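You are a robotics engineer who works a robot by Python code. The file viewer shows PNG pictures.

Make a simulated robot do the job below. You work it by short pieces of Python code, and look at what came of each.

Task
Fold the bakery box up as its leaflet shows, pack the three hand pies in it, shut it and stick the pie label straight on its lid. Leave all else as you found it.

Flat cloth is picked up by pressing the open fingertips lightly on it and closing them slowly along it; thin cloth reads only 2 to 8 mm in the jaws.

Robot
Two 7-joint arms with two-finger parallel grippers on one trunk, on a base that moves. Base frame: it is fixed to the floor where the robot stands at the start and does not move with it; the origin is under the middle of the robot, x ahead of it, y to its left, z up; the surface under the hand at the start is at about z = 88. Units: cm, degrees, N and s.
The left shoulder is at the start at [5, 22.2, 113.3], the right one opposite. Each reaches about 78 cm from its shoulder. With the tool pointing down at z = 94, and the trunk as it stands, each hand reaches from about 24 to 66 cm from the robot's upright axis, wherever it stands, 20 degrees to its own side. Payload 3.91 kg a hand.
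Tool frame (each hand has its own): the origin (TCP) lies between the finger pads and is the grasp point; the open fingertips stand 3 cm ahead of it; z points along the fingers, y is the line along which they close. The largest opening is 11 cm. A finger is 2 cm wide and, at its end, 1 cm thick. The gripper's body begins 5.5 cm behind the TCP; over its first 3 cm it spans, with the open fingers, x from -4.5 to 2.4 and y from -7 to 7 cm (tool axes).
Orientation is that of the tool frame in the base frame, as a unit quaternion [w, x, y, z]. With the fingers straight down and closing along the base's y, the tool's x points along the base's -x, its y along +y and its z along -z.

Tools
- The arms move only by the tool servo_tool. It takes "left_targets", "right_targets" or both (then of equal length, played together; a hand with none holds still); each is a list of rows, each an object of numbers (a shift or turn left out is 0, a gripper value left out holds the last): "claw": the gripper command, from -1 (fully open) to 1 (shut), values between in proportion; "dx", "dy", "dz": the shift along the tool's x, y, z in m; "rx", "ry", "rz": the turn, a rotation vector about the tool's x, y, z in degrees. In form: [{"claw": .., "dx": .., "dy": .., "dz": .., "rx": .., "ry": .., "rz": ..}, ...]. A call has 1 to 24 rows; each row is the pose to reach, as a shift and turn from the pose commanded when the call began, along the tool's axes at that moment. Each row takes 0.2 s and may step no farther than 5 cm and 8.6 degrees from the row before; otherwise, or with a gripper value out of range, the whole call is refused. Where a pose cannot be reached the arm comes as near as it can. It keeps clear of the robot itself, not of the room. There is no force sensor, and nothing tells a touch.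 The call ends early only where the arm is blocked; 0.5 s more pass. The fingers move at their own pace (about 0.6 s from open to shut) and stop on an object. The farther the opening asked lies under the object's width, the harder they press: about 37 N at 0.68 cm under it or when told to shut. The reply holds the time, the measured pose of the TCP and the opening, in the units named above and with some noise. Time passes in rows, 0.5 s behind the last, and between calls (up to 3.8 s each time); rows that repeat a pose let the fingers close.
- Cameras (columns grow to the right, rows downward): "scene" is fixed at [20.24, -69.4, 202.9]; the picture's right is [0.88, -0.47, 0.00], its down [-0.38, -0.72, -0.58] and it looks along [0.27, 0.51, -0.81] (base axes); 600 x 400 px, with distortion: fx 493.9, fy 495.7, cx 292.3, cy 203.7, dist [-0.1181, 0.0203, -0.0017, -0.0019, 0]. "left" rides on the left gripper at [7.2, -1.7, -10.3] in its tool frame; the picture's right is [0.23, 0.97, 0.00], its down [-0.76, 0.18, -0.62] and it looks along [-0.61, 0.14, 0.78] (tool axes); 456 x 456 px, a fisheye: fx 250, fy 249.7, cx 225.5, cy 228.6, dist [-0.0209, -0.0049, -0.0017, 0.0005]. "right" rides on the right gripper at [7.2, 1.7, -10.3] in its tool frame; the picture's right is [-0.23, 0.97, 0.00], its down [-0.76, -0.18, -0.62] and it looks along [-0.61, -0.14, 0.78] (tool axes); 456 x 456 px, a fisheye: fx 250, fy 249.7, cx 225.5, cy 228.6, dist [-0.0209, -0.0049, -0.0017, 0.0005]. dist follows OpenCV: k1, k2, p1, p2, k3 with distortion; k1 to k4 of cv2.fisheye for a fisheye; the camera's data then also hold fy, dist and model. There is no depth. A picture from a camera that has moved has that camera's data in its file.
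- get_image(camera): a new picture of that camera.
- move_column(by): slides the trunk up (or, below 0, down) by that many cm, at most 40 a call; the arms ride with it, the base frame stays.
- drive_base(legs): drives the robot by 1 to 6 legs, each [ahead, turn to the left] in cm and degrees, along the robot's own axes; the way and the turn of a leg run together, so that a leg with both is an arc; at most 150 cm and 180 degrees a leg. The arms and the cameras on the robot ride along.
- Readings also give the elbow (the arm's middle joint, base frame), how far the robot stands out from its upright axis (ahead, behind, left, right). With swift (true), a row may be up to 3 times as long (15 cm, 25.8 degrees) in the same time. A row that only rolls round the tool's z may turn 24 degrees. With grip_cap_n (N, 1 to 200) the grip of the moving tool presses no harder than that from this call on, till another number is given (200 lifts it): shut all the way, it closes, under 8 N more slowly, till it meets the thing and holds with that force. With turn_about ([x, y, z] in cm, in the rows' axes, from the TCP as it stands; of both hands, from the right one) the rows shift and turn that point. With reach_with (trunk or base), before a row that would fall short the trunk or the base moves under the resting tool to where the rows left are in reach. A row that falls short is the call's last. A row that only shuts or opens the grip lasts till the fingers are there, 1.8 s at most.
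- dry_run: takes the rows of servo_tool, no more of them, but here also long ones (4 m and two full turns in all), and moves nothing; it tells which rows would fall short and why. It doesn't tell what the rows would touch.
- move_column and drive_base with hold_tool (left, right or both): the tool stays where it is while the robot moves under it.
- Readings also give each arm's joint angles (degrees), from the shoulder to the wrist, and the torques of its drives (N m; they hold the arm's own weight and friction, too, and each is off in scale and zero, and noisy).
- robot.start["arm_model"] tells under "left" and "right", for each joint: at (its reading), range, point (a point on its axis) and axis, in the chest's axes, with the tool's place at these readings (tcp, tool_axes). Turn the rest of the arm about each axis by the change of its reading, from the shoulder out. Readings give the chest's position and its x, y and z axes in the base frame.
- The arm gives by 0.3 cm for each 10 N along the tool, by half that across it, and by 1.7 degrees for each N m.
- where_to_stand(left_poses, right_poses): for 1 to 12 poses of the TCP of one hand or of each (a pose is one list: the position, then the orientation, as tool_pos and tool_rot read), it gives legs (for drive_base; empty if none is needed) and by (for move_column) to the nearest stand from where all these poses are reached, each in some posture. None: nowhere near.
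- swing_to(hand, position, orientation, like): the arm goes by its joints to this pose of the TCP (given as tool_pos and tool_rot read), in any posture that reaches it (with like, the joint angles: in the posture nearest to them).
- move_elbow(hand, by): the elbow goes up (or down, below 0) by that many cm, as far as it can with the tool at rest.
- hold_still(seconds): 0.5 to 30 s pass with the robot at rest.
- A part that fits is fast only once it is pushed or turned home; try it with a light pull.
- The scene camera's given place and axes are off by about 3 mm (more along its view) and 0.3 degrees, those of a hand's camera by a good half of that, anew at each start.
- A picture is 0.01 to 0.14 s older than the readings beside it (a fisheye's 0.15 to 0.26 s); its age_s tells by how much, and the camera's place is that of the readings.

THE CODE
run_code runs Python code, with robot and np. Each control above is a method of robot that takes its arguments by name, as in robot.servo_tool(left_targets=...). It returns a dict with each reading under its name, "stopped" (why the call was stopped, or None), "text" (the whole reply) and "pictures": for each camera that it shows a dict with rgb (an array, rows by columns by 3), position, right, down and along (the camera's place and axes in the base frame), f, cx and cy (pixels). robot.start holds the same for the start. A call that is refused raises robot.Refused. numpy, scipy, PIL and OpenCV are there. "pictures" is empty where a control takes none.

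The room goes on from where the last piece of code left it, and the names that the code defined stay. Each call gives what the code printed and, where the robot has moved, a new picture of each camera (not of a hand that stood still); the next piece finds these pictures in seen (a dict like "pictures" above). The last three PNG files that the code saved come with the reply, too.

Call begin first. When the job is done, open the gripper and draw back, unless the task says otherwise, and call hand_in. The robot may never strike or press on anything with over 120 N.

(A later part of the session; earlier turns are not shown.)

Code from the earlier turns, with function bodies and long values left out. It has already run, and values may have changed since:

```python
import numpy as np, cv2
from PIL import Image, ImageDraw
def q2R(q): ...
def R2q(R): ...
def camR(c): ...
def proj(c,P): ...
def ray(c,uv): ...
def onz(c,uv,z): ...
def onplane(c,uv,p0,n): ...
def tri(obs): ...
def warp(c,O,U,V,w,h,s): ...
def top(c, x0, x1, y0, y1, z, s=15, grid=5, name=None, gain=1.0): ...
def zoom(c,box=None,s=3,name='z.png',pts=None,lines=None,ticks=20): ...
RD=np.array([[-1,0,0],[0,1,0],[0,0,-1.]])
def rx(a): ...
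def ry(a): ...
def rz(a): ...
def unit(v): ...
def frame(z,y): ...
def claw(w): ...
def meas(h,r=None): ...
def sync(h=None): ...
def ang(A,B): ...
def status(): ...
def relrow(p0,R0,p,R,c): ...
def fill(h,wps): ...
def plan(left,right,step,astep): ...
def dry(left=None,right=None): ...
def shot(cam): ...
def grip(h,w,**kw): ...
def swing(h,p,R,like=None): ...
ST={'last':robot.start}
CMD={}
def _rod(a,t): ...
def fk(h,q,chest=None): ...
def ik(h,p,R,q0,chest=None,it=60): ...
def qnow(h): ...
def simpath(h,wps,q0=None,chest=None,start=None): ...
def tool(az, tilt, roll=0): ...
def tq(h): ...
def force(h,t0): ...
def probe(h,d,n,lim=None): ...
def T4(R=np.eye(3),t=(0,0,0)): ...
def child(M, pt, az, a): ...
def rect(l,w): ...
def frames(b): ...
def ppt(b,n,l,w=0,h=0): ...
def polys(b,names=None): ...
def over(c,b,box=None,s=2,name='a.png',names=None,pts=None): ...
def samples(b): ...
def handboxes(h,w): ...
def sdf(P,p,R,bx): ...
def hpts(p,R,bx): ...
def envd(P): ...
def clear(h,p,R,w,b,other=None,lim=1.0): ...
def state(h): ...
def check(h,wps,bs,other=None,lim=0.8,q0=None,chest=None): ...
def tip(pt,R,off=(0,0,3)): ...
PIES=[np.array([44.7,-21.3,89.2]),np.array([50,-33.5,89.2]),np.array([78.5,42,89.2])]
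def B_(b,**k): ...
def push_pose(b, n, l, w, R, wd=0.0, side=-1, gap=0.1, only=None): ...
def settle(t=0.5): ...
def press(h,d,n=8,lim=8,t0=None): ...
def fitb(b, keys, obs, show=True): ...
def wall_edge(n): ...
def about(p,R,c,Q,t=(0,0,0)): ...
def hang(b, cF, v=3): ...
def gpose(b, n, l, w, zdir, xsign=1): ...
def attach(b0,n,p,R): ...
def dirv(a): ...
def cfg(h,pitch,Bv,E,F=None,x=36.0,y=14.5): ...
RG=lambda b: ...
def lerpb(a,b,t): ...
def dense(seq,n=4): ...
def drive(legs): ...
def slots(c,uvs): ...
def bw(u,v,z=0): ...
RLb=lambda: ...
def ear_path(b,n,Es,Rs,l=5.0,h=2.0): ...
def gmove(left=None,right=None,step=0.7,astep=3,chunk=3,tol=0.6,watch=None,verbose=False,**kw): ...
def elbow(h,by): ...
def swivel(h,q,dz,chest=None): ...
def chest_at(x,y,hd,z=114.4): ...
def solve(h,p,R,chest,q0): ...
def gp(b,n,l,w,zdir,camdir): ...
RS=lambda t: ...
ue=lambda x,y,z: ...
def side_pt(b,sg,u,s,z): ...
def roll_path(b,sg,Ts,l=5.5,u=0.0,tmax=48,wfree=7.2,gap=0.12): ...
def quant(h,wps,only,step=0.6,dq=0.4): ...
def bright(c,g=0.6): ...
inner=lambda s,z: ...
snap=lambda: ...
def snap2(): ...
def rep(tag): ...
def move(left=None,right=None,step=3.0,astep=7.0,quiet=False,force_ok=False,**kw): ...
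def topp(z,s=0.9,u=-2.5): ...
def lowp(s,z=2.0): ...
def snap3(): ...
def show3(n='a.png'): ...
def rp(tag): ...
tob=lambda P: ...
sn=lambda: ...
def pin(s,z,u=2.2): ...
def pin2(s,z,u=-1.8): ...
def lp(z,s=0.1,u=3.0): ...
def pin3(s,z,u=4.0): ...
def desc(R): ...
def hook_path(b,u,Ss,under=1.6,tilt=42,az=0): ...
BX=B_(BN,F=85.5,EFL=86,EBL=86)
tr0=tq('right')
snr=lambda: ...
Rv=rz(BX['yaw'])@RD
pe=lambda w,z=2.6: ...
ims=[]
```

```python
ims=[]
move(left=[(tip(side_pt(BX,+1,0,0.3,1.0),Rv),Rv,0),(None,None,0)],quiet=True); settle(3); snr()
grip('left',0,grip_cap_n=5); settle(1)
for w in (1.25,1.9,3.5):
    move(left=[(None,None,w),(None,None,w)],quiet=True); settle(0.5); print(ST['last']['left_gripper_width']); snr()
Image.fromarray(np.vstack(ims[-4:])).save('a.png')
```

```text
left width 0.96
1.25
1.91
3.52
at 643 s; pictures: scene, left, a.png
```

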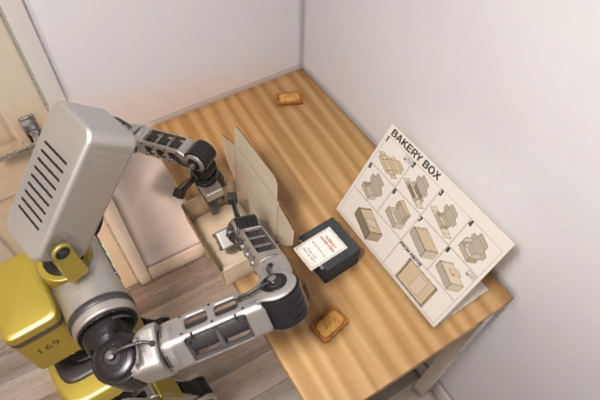

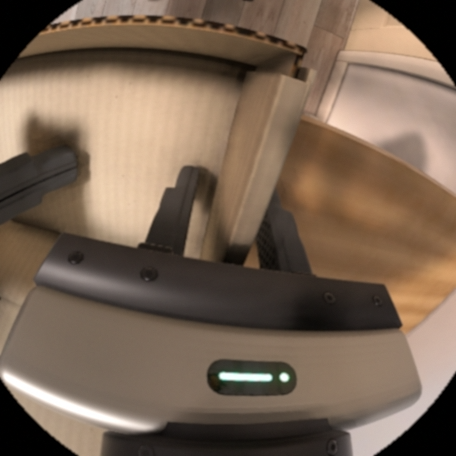

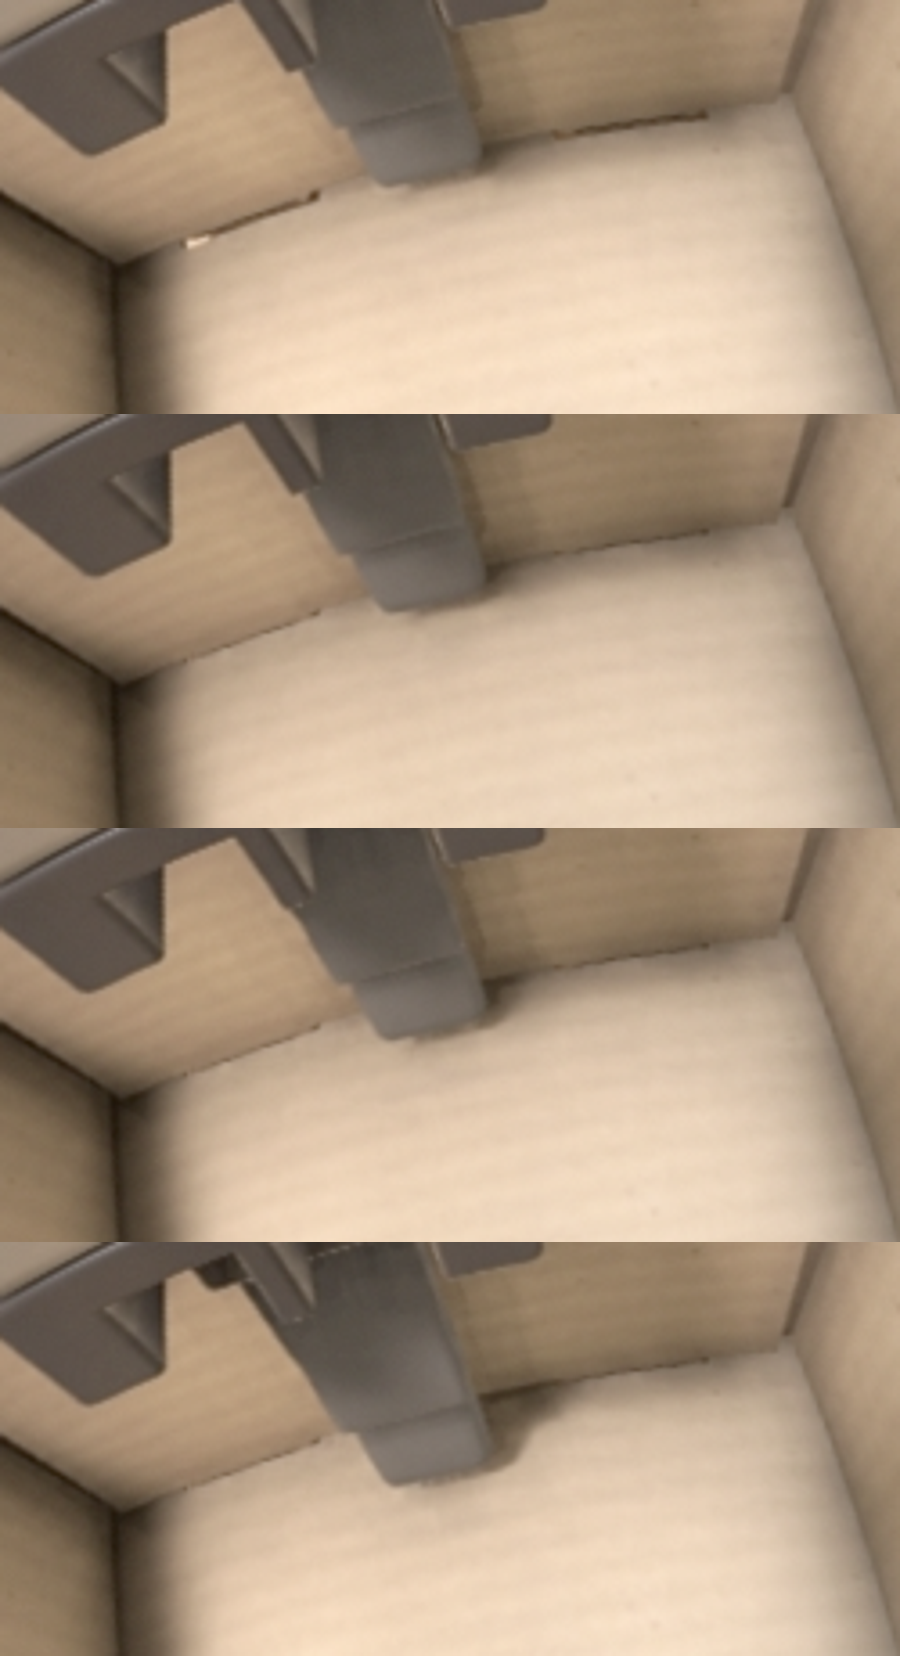

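```python
BX=B_(BX,SL=90,KL=90,IL=90)
pl=CMD['left'][0]; pr_=CMD['right'][0]
move(left=[(pl+[0,0,10],None,3.5),(pl+[-2,8,14],None,3.5)],quiet=True)
WR=[(pr_+[0,0,2],),(pr_+[-1,-3,13],),([38,-12,106],rz(-40)@RD,3),([42,-21,106],rz(-10)@RD,8)]
check('right',WR,BX,lim=2.5)
move(right=WR[:3],step=2.5)
print(ST['last']['text'])
cl=shot('left'); over(cl,BX,None,2,'b.png',names=['floor','SL','IL','F','B','IR','L'])
cr=shot('right'); over(cr,BX,None,2,'a.png',names=['floor','SL','IL','F','B','IR','L'])
```

```text
0 [39.7 -0.2 92.7]  [ 104   18 -121  102  -72   30  -15] el [ 36 -36 122] {'f+:floor': 1.4, 'f+:table': 1.5, 'f-:floor': 1.4, 'f-:table': 1.5, 'body:B': 2.1, 'body:L': 2.1, 'body:DR': 2.5, 'bump:KR': 2.4, 'bump:IR': 2.4}
1 [ 38.7  -3.2 103.7]  [ 116   27 -113  110  -62   42  -17] el [ 34 -41 127] {}
2 [ 38. -12. 106.]  [ 123   25 -110  109  -63   77  -58] el [ 32 -40 131] {}
3 [ 42. -21. 106.]  [ 120   41 -110  109  -69   83 -100] el [ 30 -47 128] {}
left p [ 36.77  19.94 106.13] err [-0.03  0.02 -0.07] ang 0.2 w 3.52 q [90.2, 58.1, -72.8, 111.1, -83.7, 106.1, -129.1] elb [16.75, 38.76, 116.93]
right p [ 38.11 -11.9  106.06] err [0.11 0.1  0.06] ang 0.1 w 3.02 q [122.7, 25.4, -110.3, 108.9, -63.3, 76.7, -58.0] elb [32.38, -39.56, 130.93]
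t 648.0 chest [-0.1, -10.01, 116.46] stopped None
time_s: 648.0
left_tool_pos: [36.77, 19.94, 106.13]
left_tool_rot: [0.001, -0.035, 0.999, 0.001]
left_gripper_width: 3.52
left_joint angles: [90.2, 58.1, -72.8, 111.1, -83.7, 106.1, -129.1]
left_joint torques: [9.4, -0.08, 5.02, -0.46, 0.03, 0.09, 0.03]
left_elbow: [16.75, 38.76, 116.93]
right_tool_pos: [38.11, -11.9, 106.06]
right_tool_rot: [0.0, 0.343, 0.939, 0.0]
right_gripper_width: 3.02
right_joint angles: [122.7, 25.4, -110.3, 108.9, -63.3, 76.7, -58.0]
right_joint torques: [10.46, 0.06, 4.82, -2.47, 0.07, -0.11, -0.04]
right_elbow: [32.38, -39.56, 130.93]
right joints allow a turn about the tool's z of: [260.0, -120.0]
trunk travel left (down, up): [-40.6, 7.6]
robot x, y, heading: [-0.31, -10.42, 6.8]
stands out: [45.0, 29.3, 53.3, 39.7]
chest position: [-0.1, -10.01, 116.46]
chest axes: [[0.9928, 0.1201, -0.0001], [-0.1201, 0.9928, 0.0], [0.0001, 0.0, 1.0]]
at 648 s; pictures: scene, right, left, b.png, a.png
```

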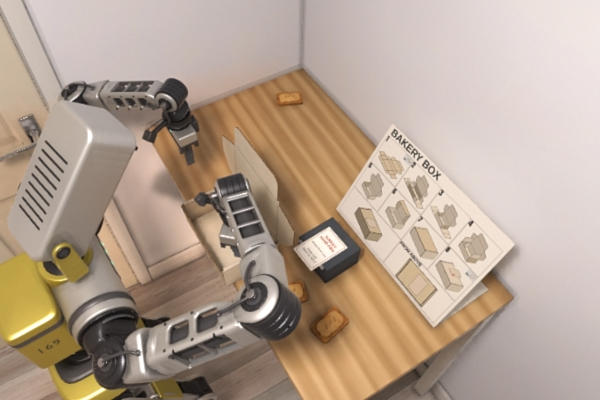

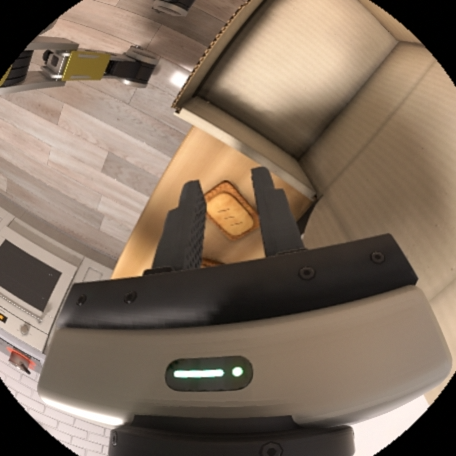

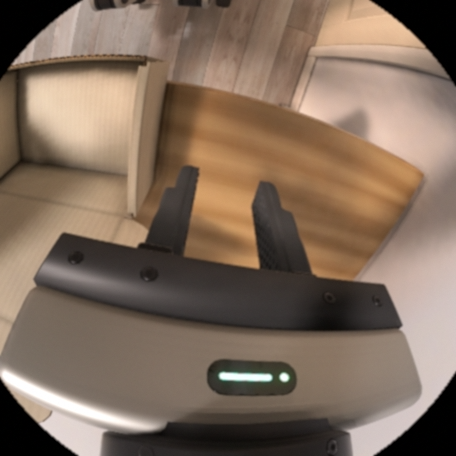

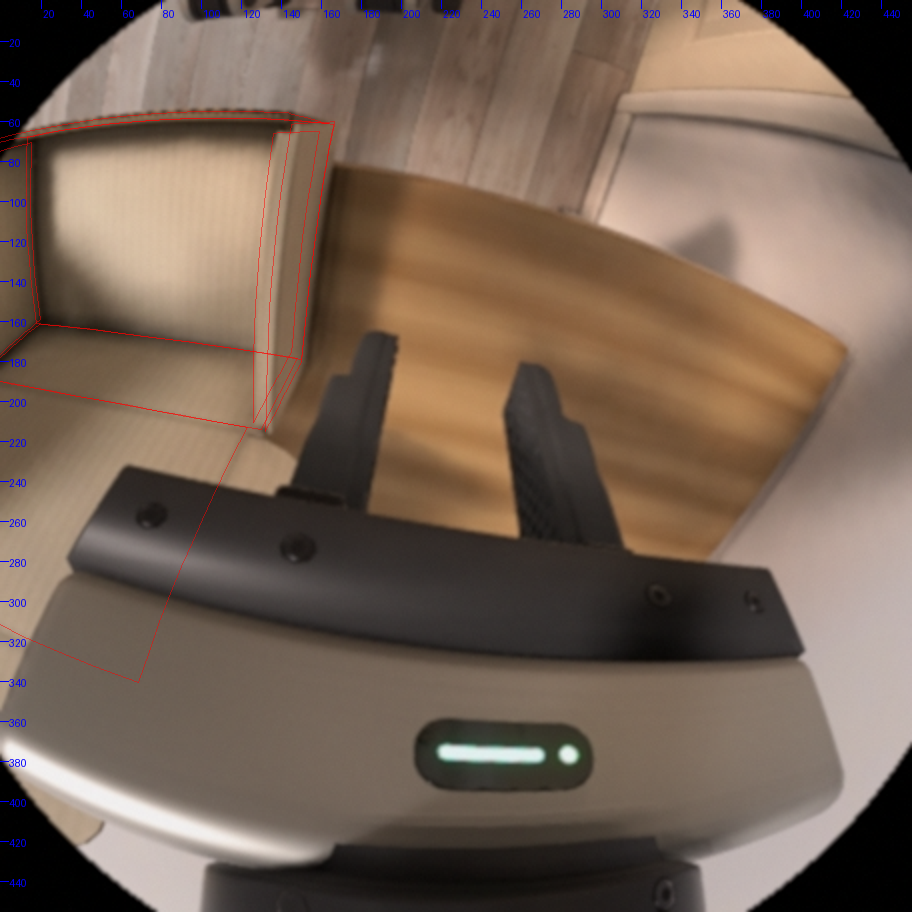

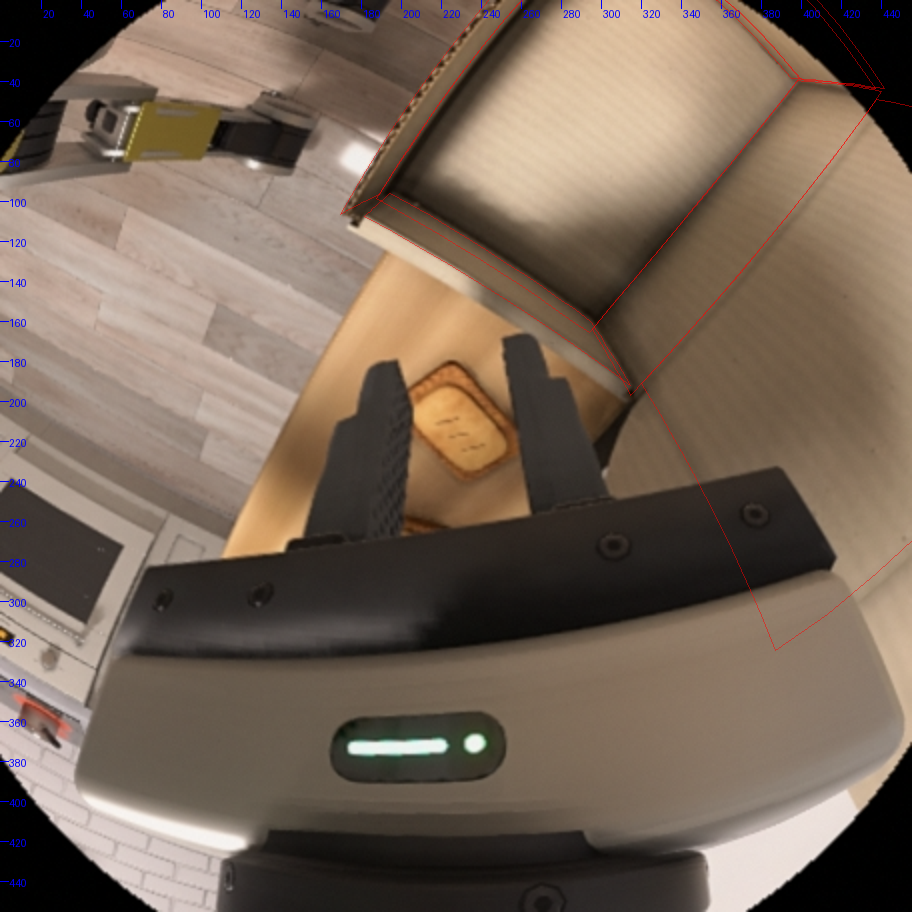

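```python
Rv=rz(BX['yaw'])@RD
pv=tip(side_pt(BX,-1,-1.0,0.3,4.0),Rv)
WR=[(pv+[0,0,8],Rv,3.4),(pv,)]
check('right',WR,BX,lim=1.5)
move(left=[([37,30,108],None,3.5)],right=WR[:1],quiet=True)
move(right=WR[1:],step=1.5,quiet=True)
grip('right',0,grip_cap_n=15)
BN=B_(BX,x=43.5,y=8.0,yaw=2.5)
fA=attach(BX,'floor',*CMD['right'])
WR=[fA(B_(BX,x=40.5,y=4.0,yaw=3.4)),fA(B_(BN,x=42.5,y=7.5)),fA(BN)]
ok=gmove(right=WR,step=0.8,astep=2,chunk=6)
BX=BN
move(right=[(None,None,3.4),(None,None,3.4),(CMD['right'][0]+[0,0,9],)],quiet=True)
Rp0=rz(-14.5)@RD
move(right=[([40,-14,105],rz(-8)@RD,8),([41,-20,102],Rp0,8)])
cr=shot('right'); top(cr,34,60,-42,-12,88.8,s=26,grid=2,name='a.png')
```

```text
0 [ 39.4 -11.  103.2]  [ 115   24 -107  106  -70   78 -101] el [ 34 -39 128] {}
1 [ 39.4 -11.   95.2]  [ 107   23 -114  107  -79   70  -98] el [ 36 -38 124] {'f+:IR': 1.3, 'f+:KR': 1.3, 'f-:SR': 1.4, 'f-:KR': 1.4}
right width 0.91
done, worst lag 0.35
left p [ 37.    29.97 108.06] err [ 0.   -0.03  0.06] ang 0.1 w 3.52 q [90.6, 67.6, -70.5, 101.5, -85.8, 109.5, -148.3] elb [11.97, 40.76, 117.09]
right p [ 40.85 -19.92 101.98] err [-0.15  0.08 -0.02] ang 0.3 w 8.02 q [115.9, 40.3, -112.1, 113.2, -73.8, 78.2, -91.0] elb [31.15, -46.45, 126.37]
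t 660.7 chest [0.0, -10.2, 116.41] stopped None
at 661 s; pictures: scene, right, left, a.png
```

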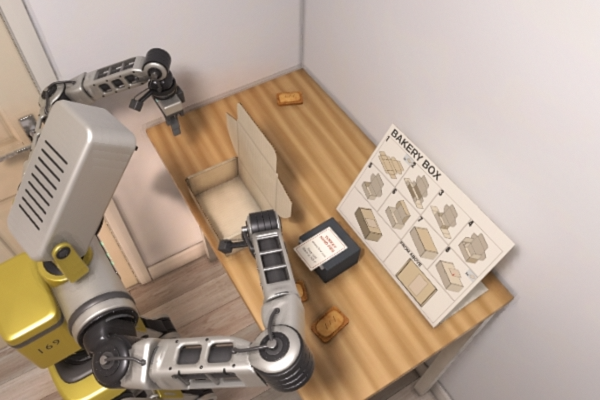

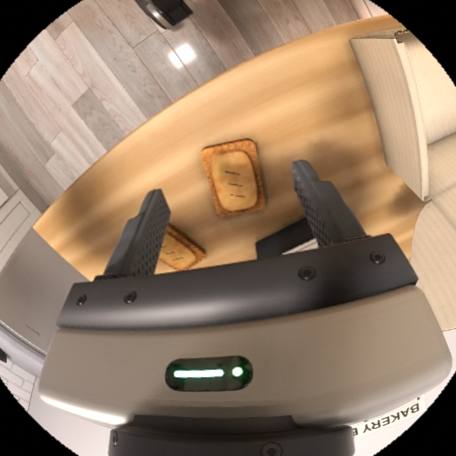

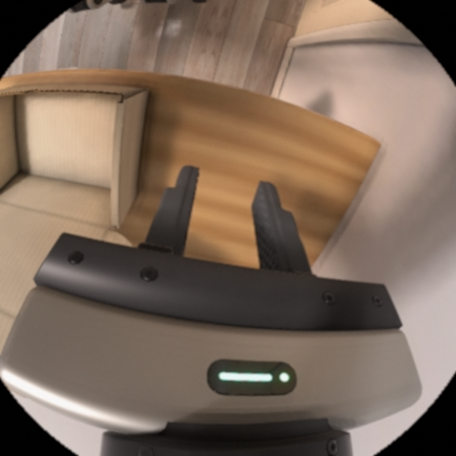

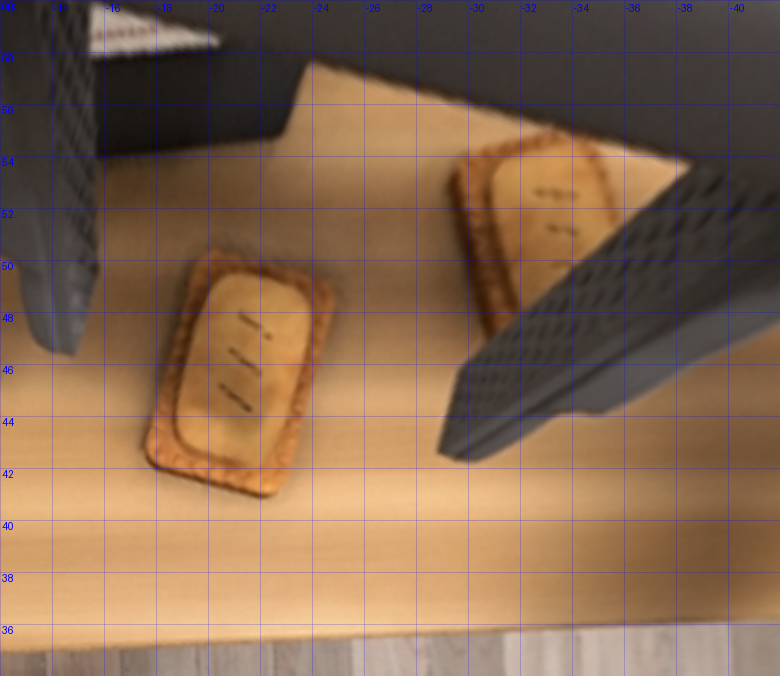

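```python
PIE0=np.array([45.65,-21.25,88.05]); Rp0=rz(-15)@ry(-8)@RD
pg=tip(PIE0+rz(-15)@[-0.4,0,0.35],Rp0)
WR=[(pg+[-0.7,0,5],Rp0,7.4),(pg,)]
check('right',WR,BX,lim=3)
move(right=WR[:1],step=2,quiet=True)
cr=shot('right'); top(cr,36,56,-30,-12,88.8,s=30,grid=2,name='a.png')
```

```text
0 [ 44.2 -21.   96.4]  [ 111   39 -118  113  -88   71  -88] el [ 32 -46 124] {'f+:pie0': 2.9, 'f-:pie0': 2.9}
1 [ 44.9 -21.   91.4]  [ 105   37 -121  110  -94   66  -86] el [ 34 -45 122] {'f+:table': 0.2, 'f+:disp': 2.6, 'f+:pie0': 0.2, 'f-:table': 0.2, 'f-:pie0': -0.2, 'body:disp': 2.1, 'bump:disp': 1.6}
at 662 s; pictures: scene, right, a.png
```

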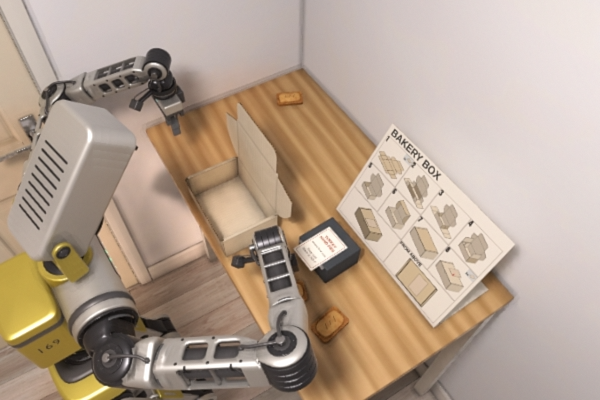

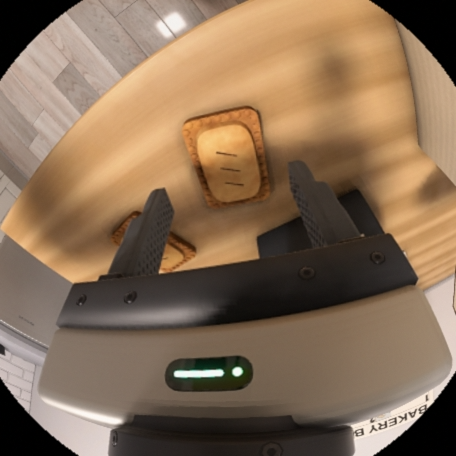

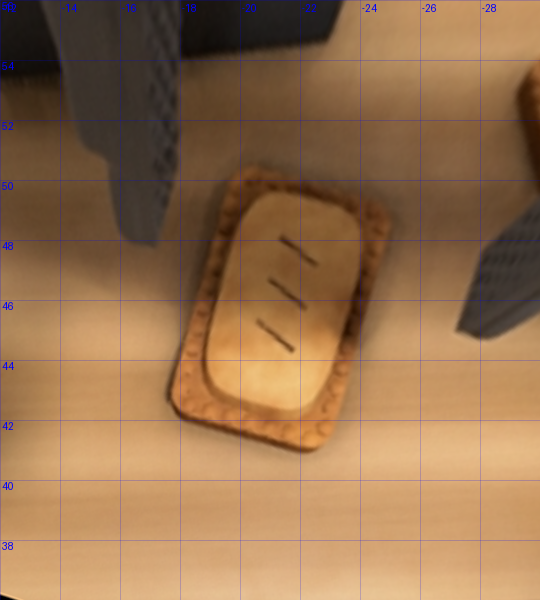

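```python
PIE0=np.array([45.75,-21.35,88.05]); Rp0=rz(-16)@ry(-8)@RD
pg=tip(PIE0+rz(-16)@[-0.2,0,0.33],Rp0)
move(right=[(pg+[0,0,2],Rp0,7.0),(pg,)],step=1.0,quiet=True); print((meas('right')[0]-pg).round(2))
grip('right',0,grip_cap_n=5); settle(1.0); print(ST['last']['right_gripper_width'])
c1=shot('right')
move(right=[(pg+[-0.5,0,3],)],step=0.7)
c2=shot('right')
Image.fromarray(np.hstack([np.array(zoom(c,(110,60,350,300),2.2,None)) for c in (c1,c2)])).save('a.png')
```

```text
[ 0.06 -0.05  0.01]
right width 5.56
5.56
left p [ 37.01  29.95 108.06] err [ 0.01 -0.05  0.06] ang 0.2 w 3.52 q [90.6, 67.5, -70.5, 101.5, -85.8, 109.6, -148.3] elb [12.13, 40.71, 116.93]
right p [ 44.62 -21.11  94.39] err [-0.04  0.07  0.04] ang 0.1 w 5.56 q [108.4, 38.8, -118.9, 111.1, -90.7, 69.4, -86.8] elb [32.85, -45.94, 123.16]
t 667.5 chest [0.0, -9.95, 116.36] stopped None
at 668 s; pictures: scene, right, a.png
```

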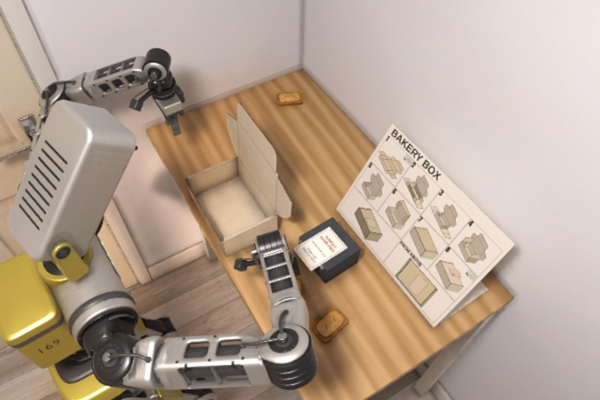

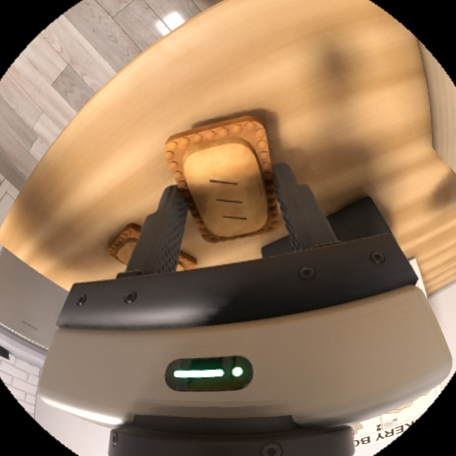

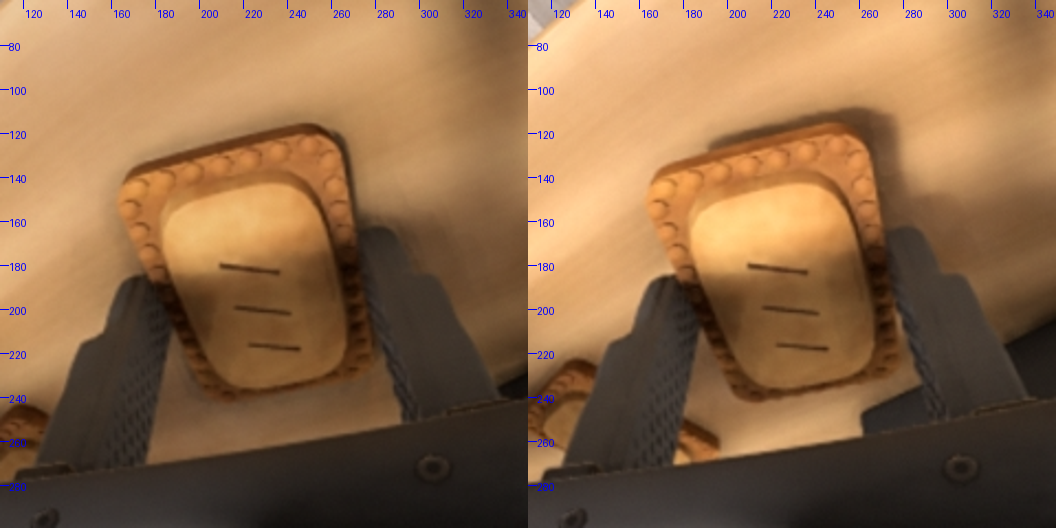

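```python
p=CMD['right'][0]
def place_pose(u,v,R,off=-0.2): return tip(bw(u+off,v,0.15+0.33),R)
Rb=rz(BX['yaw'])@ry(-8)@RD
pp=place_pose(1.0,-6.2,Rb)
WR=[(p+[-2,0,3],),([42,-19,102],),(pp+[0,0,10.5],Rb)]
check('right',WR+[(pp,None,5.9)],BX,lim=1.5)
move(right=WR,step=1.5,astep=4)
cr=shot('right'); over(cr,BX,None,2,'a.png',names=['floor','SL','IL','F','B','IR','SR'])
```

```text
0 [ 42.7 -21.2  97.4]  [ 113   41 -117  116  -88   73  -85] el [ 32 -47 125] {}
1 [ 42. -19. 102.]  [ 117   38 -113  115  -81   77  -84] el [ 32 -45 127] {}
2 [ 44.2   1.8 102.2]  [ 109    0 -105   79  -76   78  -99] el [ 36 -26 125] {}
3 [44.2  1.8 91.7]  [  99   -2 -113   79  -85   68  -96] el [ 37 -25 120] {'f+:floor': 0.4, 'f+:table': 0.5, 'f-:floor': 0.4, 'f-:EFR': 0.8, 'f-:EBR': 0.8, 'f-:IR': 0.4, 'f-:table': 0.5, 'f-:SR': 1.1, 'f-:KR': 0.4, 'body:EFR': 1.1, 'body:SR': 0.7, 'body:KR': 0.7, 'body:IR': 0.7}
left p [ 37.01  29.94 108.07] err [ 0.01 -0.06  0.07] ang 0.2 w 3.52 q [90.6, 67.5, -70.5, 101.5, -85.8, 109.6, -148.3] elb [12.13, 40.71, 116.93]
right p [ 44.08   1.85 102.28] err [-0.07  0.03  0.13] ang 0.3 w 5.56 q [108.3, -0.2, -104.4, 78.8, -77.1, 78.9, -99.3] elb [35.47, -26.27, 125.49]
t 672.2 chest [0.0, -9.96, 116.36] stopped None
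at 672 s; pictures: scene, right, a.png
```

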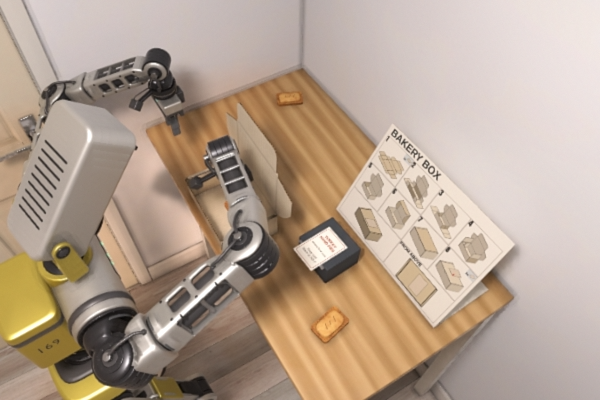

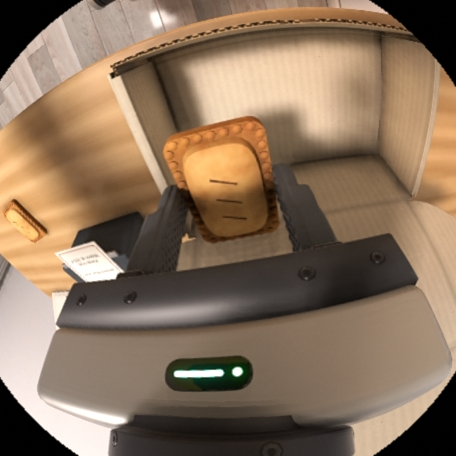

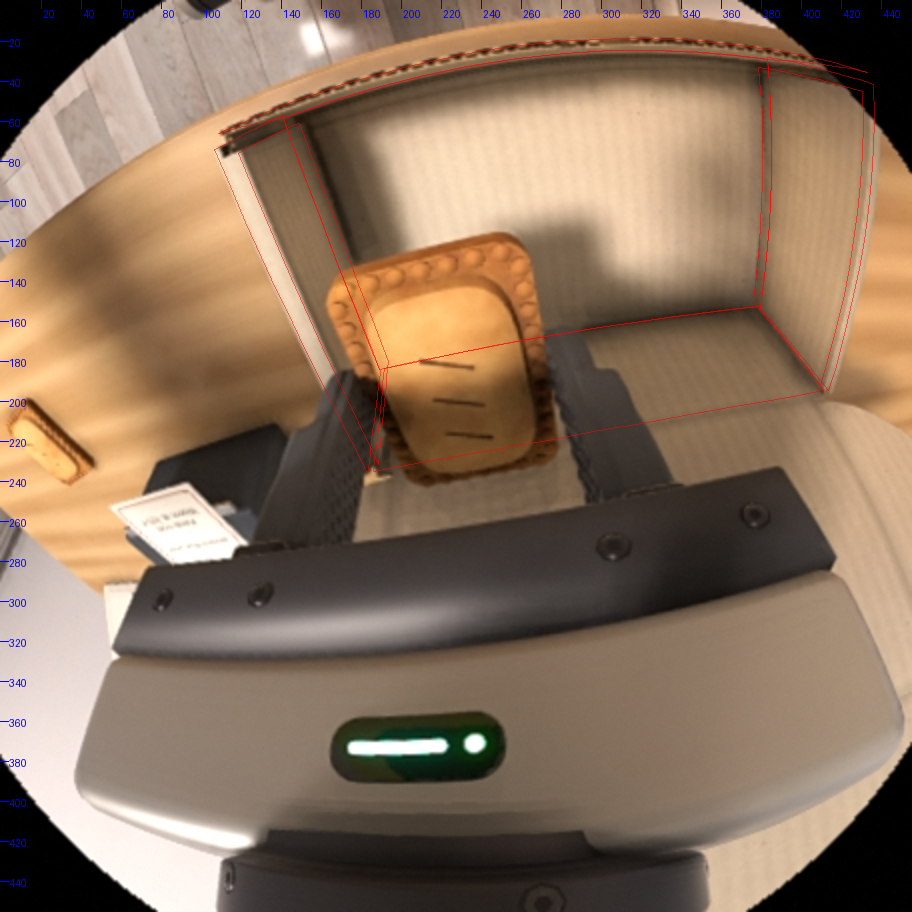

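```python
pp=place_pose(1.0,-5.6,Rb)
move(right=[(pp+[0,0,7],)],step=1.5,quiet=True)
ok=gmove(right=[(pp+[0,0,0.03],)],step=0.7,chunk=3,tol=0.35)
if ok:
    move(right=[(None,None,6.1),(None,None,6.1),(None,None,6.1)],quiet=True); print(ST['last']['right_gripper_width'])
    move(right=[(pp+[0,0.1,2],),(pp+[0,0.5,11],)],step=1.2)
cr=shot('right'); over(cr,BX,None,2,'a.png',names=['floor','SL','IL','F','B','IR','SR'])
```

```text
done, worst lag 0.22
6.07
left p [ 37.01  29.95 108.06] err [ 0.01 -0.05  0.06] ang 0.2 w 3.52 q [90.8, 67.4, -70.4, 101.3, -85.7, 109.8, -148.3] elb [12.01, 40.89, 117.1]
right p [ 44.11   2.94 102.82] err [-0.02  0.02  0.17] ang 0.3 w 6.07 q [109.3, -2.4, -104.6, 76.0, -75.5, 79.2, -100.1] elb [34.9, -24.97, 125.69]
t 680.7 chest [-0.08, -10.09, 116.25] stopped None
at 681 s; pictures: scene, right, a.png
```

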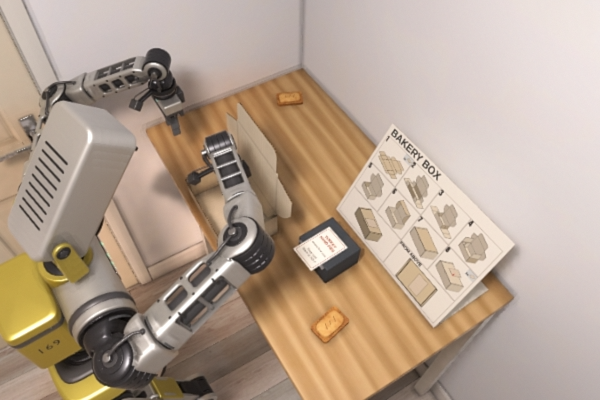

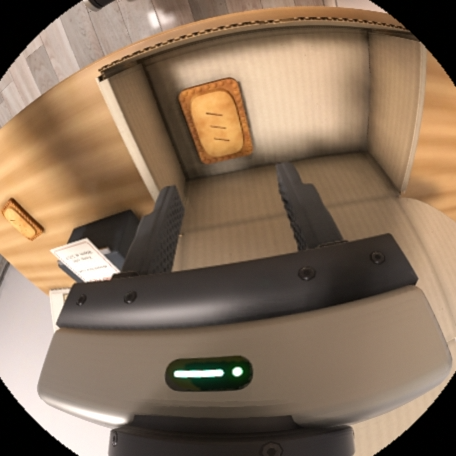

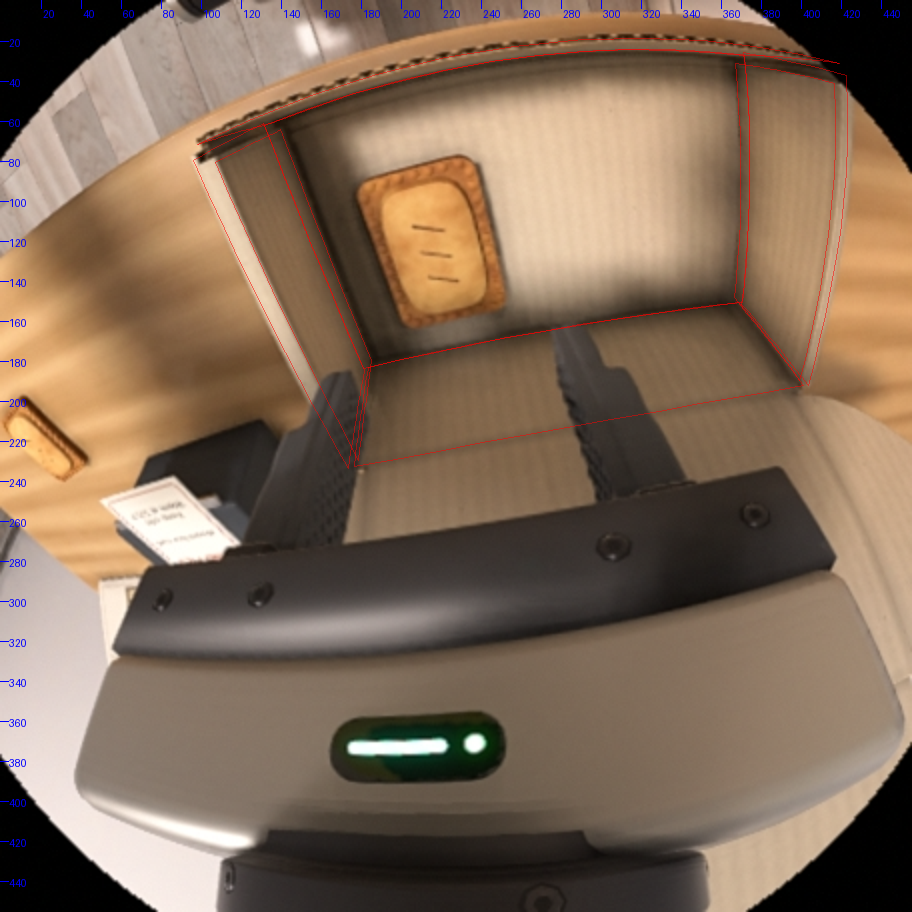

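```python
PIES[0]=bw(1.0,-5.6,1.2)
Rp1=rz(-73)@RD
WR=[([41,-10,106],rz(-15)@RD,8),([44,-28,106],rz(-50)@RD,11),([50,-34,101],Rp1,11)]
check('right',WR,BX,lim=3)
move(right=WR,step=2.5)
cr=shot('right'); top(cr,40,60,-43,-24,88.8,s=34,grid=2,name='a.png')
```

```text
0 [ 41. -10. 106.]  [ 115   22 -104  100  -68   83  -85] el [ 34 -38 128] {}
1 [ 44. -28. 106.]  [ 122   52 -113  108  -71   87  -71] el [ 27 -52 126] {}
2 [ 50. -34. 101.]  [ 115   54 -118   95  -76   82  -64] el [ 28 -52 124] {}
left p [ 37.    29.95 108.07] err [ 0.   -0.05  0.07] ang 0.2 w 3.52 q [90.5, 67.6, -70.5, 101.5, -85.8, 109.5, -148.3] elb [11.9, 40.62, 117.15]
right p [ 50.03 -34.13 100.9 ] err [ 0.03 -0.13 -0.1 ] ang 0.2 w 10.98 q [115.5, 53.5, -118.6, 94.6, -75.7, 81.4, -63.7] elb [27.58, -51.98, 123.66]
t 684.8 chest [-0.09, -10.04, 116.56] stopped None
at 685 s; pictures: scene, right, a.png
```

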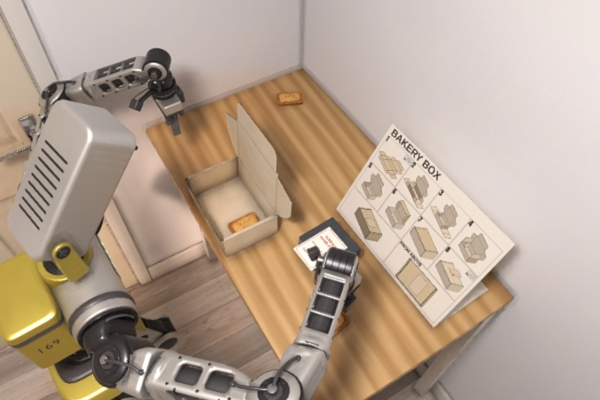

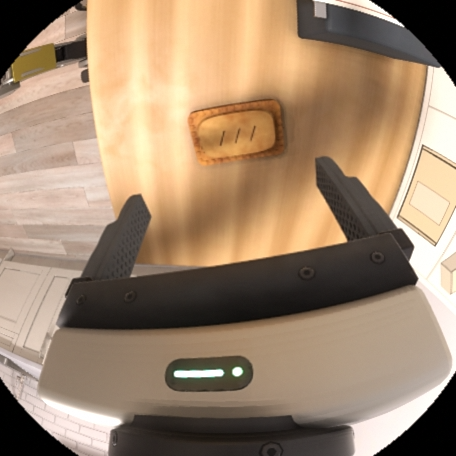

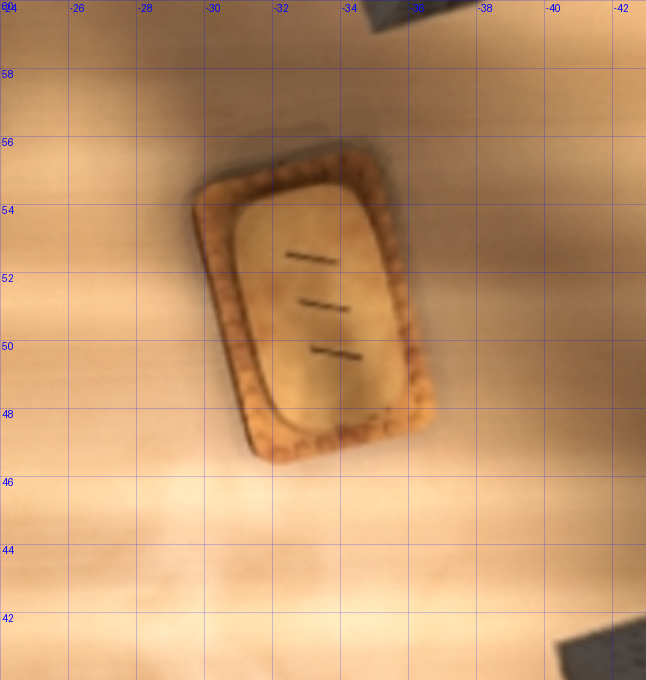

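```python
PIE1=np.array([51.0,-33.25,88.05]); Rp1=rz(-77)@RD
pg=tip(PIE1+[0,0,0.2],Rp1)
print(clear('right',pg,Rp1,10.4,BX,None,4))
move(right=[(pg+[0,0,4],Rp1,10.4)],step=1.5,quiet=True)
ok=gmove(right=[(pg,)],step=0.8,chunk=3,tol=0.35)
grip('right',0,grip_cap_n=5); settle(1.0); print(ST['last']['right_gripper_width'])
c1=shot('right')
move(right=[(pg+[0,0,3],)],step=0.7)
c2=shot('right')
Image.fromarray(np.hstack([np.array(zoom(c,(90,60,370,300),1.9,None)) for c in (c1,c2)])).save('a.png')
```

```text
{'f+:table': 0.2, 'f+:pie1': 1.3, 'f-:table': 0.2, 'f-:pie1': -0.7, 'cam:disp': 2.9}
done, worst lag 0.25
right width 8.58
8.59
left p [ 37.    29.95 108.06] err [ 0.   -0.05  0.06] ang 0.2 w 3.52 q [90.4, 67.6, -70.5, 101.5, -85.9, 109.4, -148.3] elb [11.9, 40.62, 117.15]
right p [ 51.03 -33.2   94.31] err [0.03 0.05 0.06] ang 0.3 w 8.59 q [106.8, 50.4, -120.4, 91.6, -79.3, 72.9, -59.6] elb [29.89, -50.92, 121.58]
t 692.4 chest [-0.06, -10.15, 116.56] stopped None
at 692 s; pictures: scene, right, a.png
```

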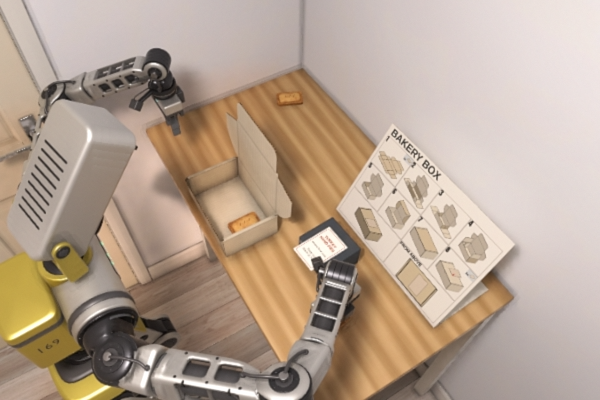

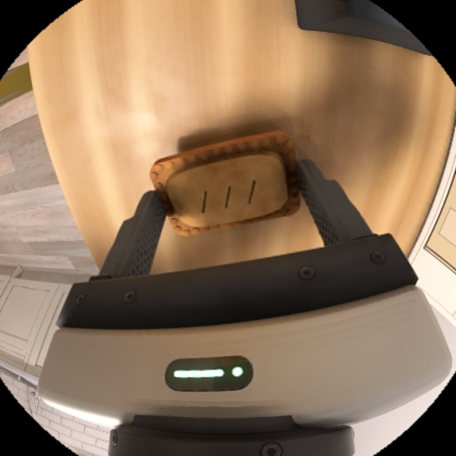

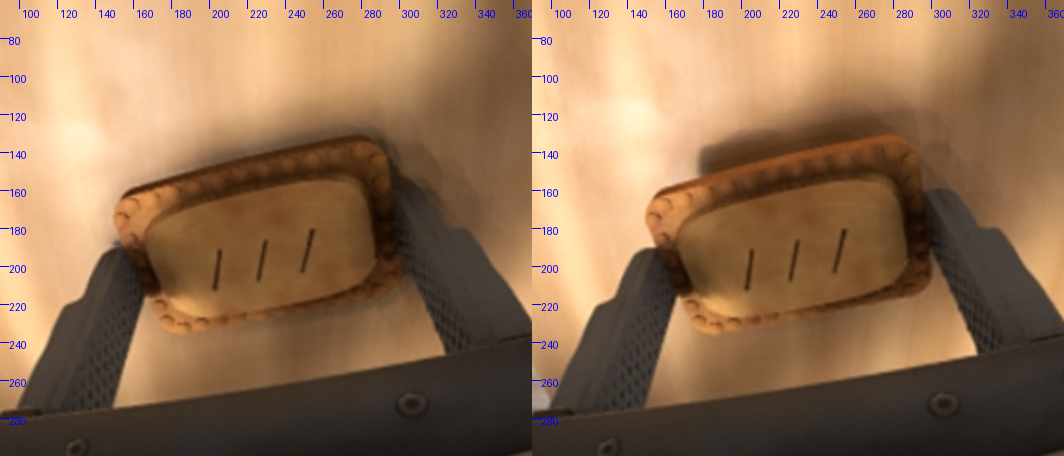

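```python
Rb2=rz(BX['yaw']-90)@RD
pp=tip(bw(0.3,0.25,0.15+0.2),Rb2)
p=CMD['right'][0]
WR=[(p+[-1,0,8],),([42,-28,103],),([40,-8,103],Rb2),(pp+[-1.3,0,11],)]
check('right',WR+[(pp+[-0.8,0,5],),(pp,None,9.2)],B_(BX,L=3),lim=2.0)
move(right=WR,step=1.8,astep=4)
cr=shot('right'); over(cr,BX,None,2,'a.png',names=['floor','SL','IL','F','B','IR','SR','L'])
```

```text
0 [ 50.  -33.2 102.2]  [ 116   52 -117   94  -75   83  -59] el [ 28 -52 124] {}
1 [ 42. -28. 103.]  [ 121   54 -116  115  -74   82  -41] el [ 27 -52 125] {}
2 [ 40.  -8. 103.]  [ 116   18 -110  101  -67   75  -10] el [ 35 -36 129] {}
3 [ 42.5   8.3 102.6]  [ 108  -15 -107   58  -64   82  -17] el [ 33 -19 125] {}
4 [43.   8.3 96.6]  [ 102  -16 -111   57  -67   77  -18] el [ 34 -18 121] {}
5 [43.8  8.3 91.6]  [  95  -17 -114   53  -69   73  -19] el [ 34 -18 118] {'f+:floor': 0.3, 'f+:B': 1.3, 'f+:table': 0.5, 'f+:pie0': 1.7, 'f+:L': 1.3, 'f-:floor': 0.3, 'f-:table': 0.5, 'f-:pie0': 1.7, 'body:B': 1.6, 'body:L': 0.9}
left p [ 37.01  29.93 108.07] err [ 0.01 -0.07  0.07] ang 0.2 w 3.52 q [90.6, 67.5, -70.4, 101.5, -85.8, 109.6, -148.3] elb [12.07, 40.91, 117.08]
right p [ 42.6    8.34 102.59] err [0.11 0.08 0.04] ang 0.1 w 8.59 q [108.2, -14.8, -106.9, 57.5, -63.5, 82.2, -17.8] elb [33.35, -19.0, 124.67]
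t 700.0 chest [-0.05, -10.03, 116.41] stopped None
at 700 s; pictures: scene, right, a.png
```

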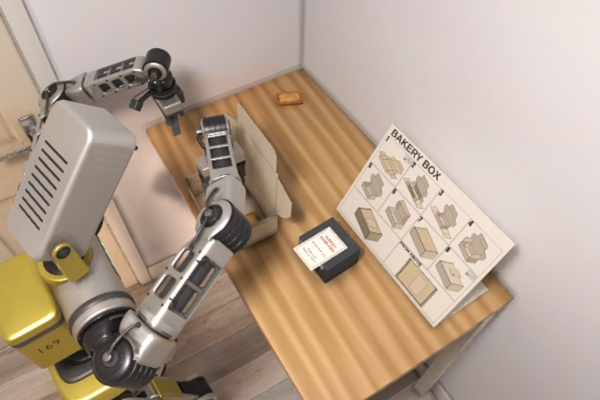

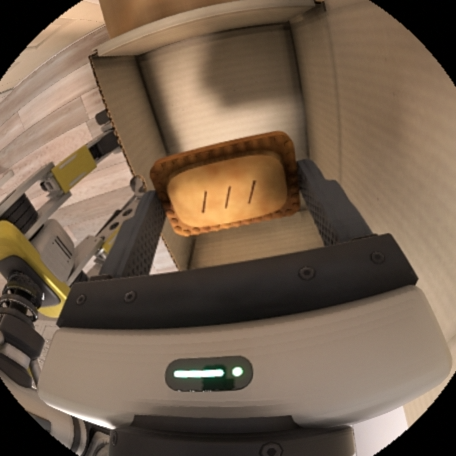

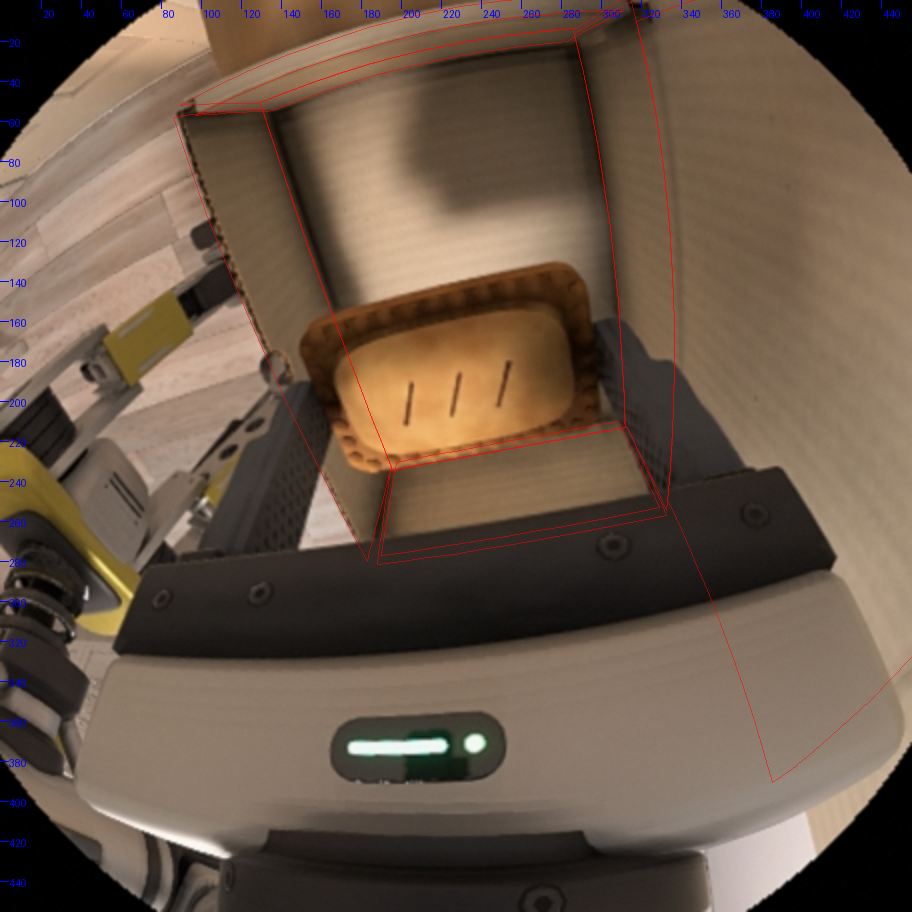

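```python
p,R=meas('right')
E=onz(cr,[(215,141.5),(235,226)],p[2]-3+0.45); print(((E-p)@R).round(2))
off=((E-p)@R)[:,0].mean(); print(off)
pp=tip(bw(0.3,0.4-off,0.15+0.2),Rb2)
ok=gmove(right=[(pp+[-0.7,0,5],),(pp+[0,0,0.03],)],step=0.8,chunk=3,tol=0.4)
if ok:
    move(right=[(None,None,9.2),(None,None,9.2),(None,None,9.2)],quiet=True); print(ST['last']['right_gripper_width'])
    move(right=[(pp+[-0.05,0,2],),(pp+[-0.7,0,5],),(pp+[-1.5,0,12],)],step=1.2)
cr=shot('right'); top(cr,33,54,-6,22,89.1,s=30,grid=2,name='a.png')
```

```text
[[ 3.1   0.21  2.55]
 [-2.8   0.06  2.55]]
0.15029502816146678
done, worst lag 0.27
9.2
left p [ 37.01  29.95 108.07] err [ 0.01 -0.05  0.07] ang 0.2 w 3.52 q [90.8, 67.4, -70.4, 101.3, -85.7, 109.8, -148.3] elb [12.3, 40.46, 117.14]
right p [ 42.24   8.29 103.65] err [-0.05  0.03  0.1 ] ang 0.1 w 9.2 q [109.9, -14.8, -106.6, 57.7, -62.0, 82.9, -17.7] elb [32.96, -18.96, 125.36]
t 708.6 chest [-0.16, -10.12, 116.32] stopped None
at 709 s; pictures: scene, right, a.png
```

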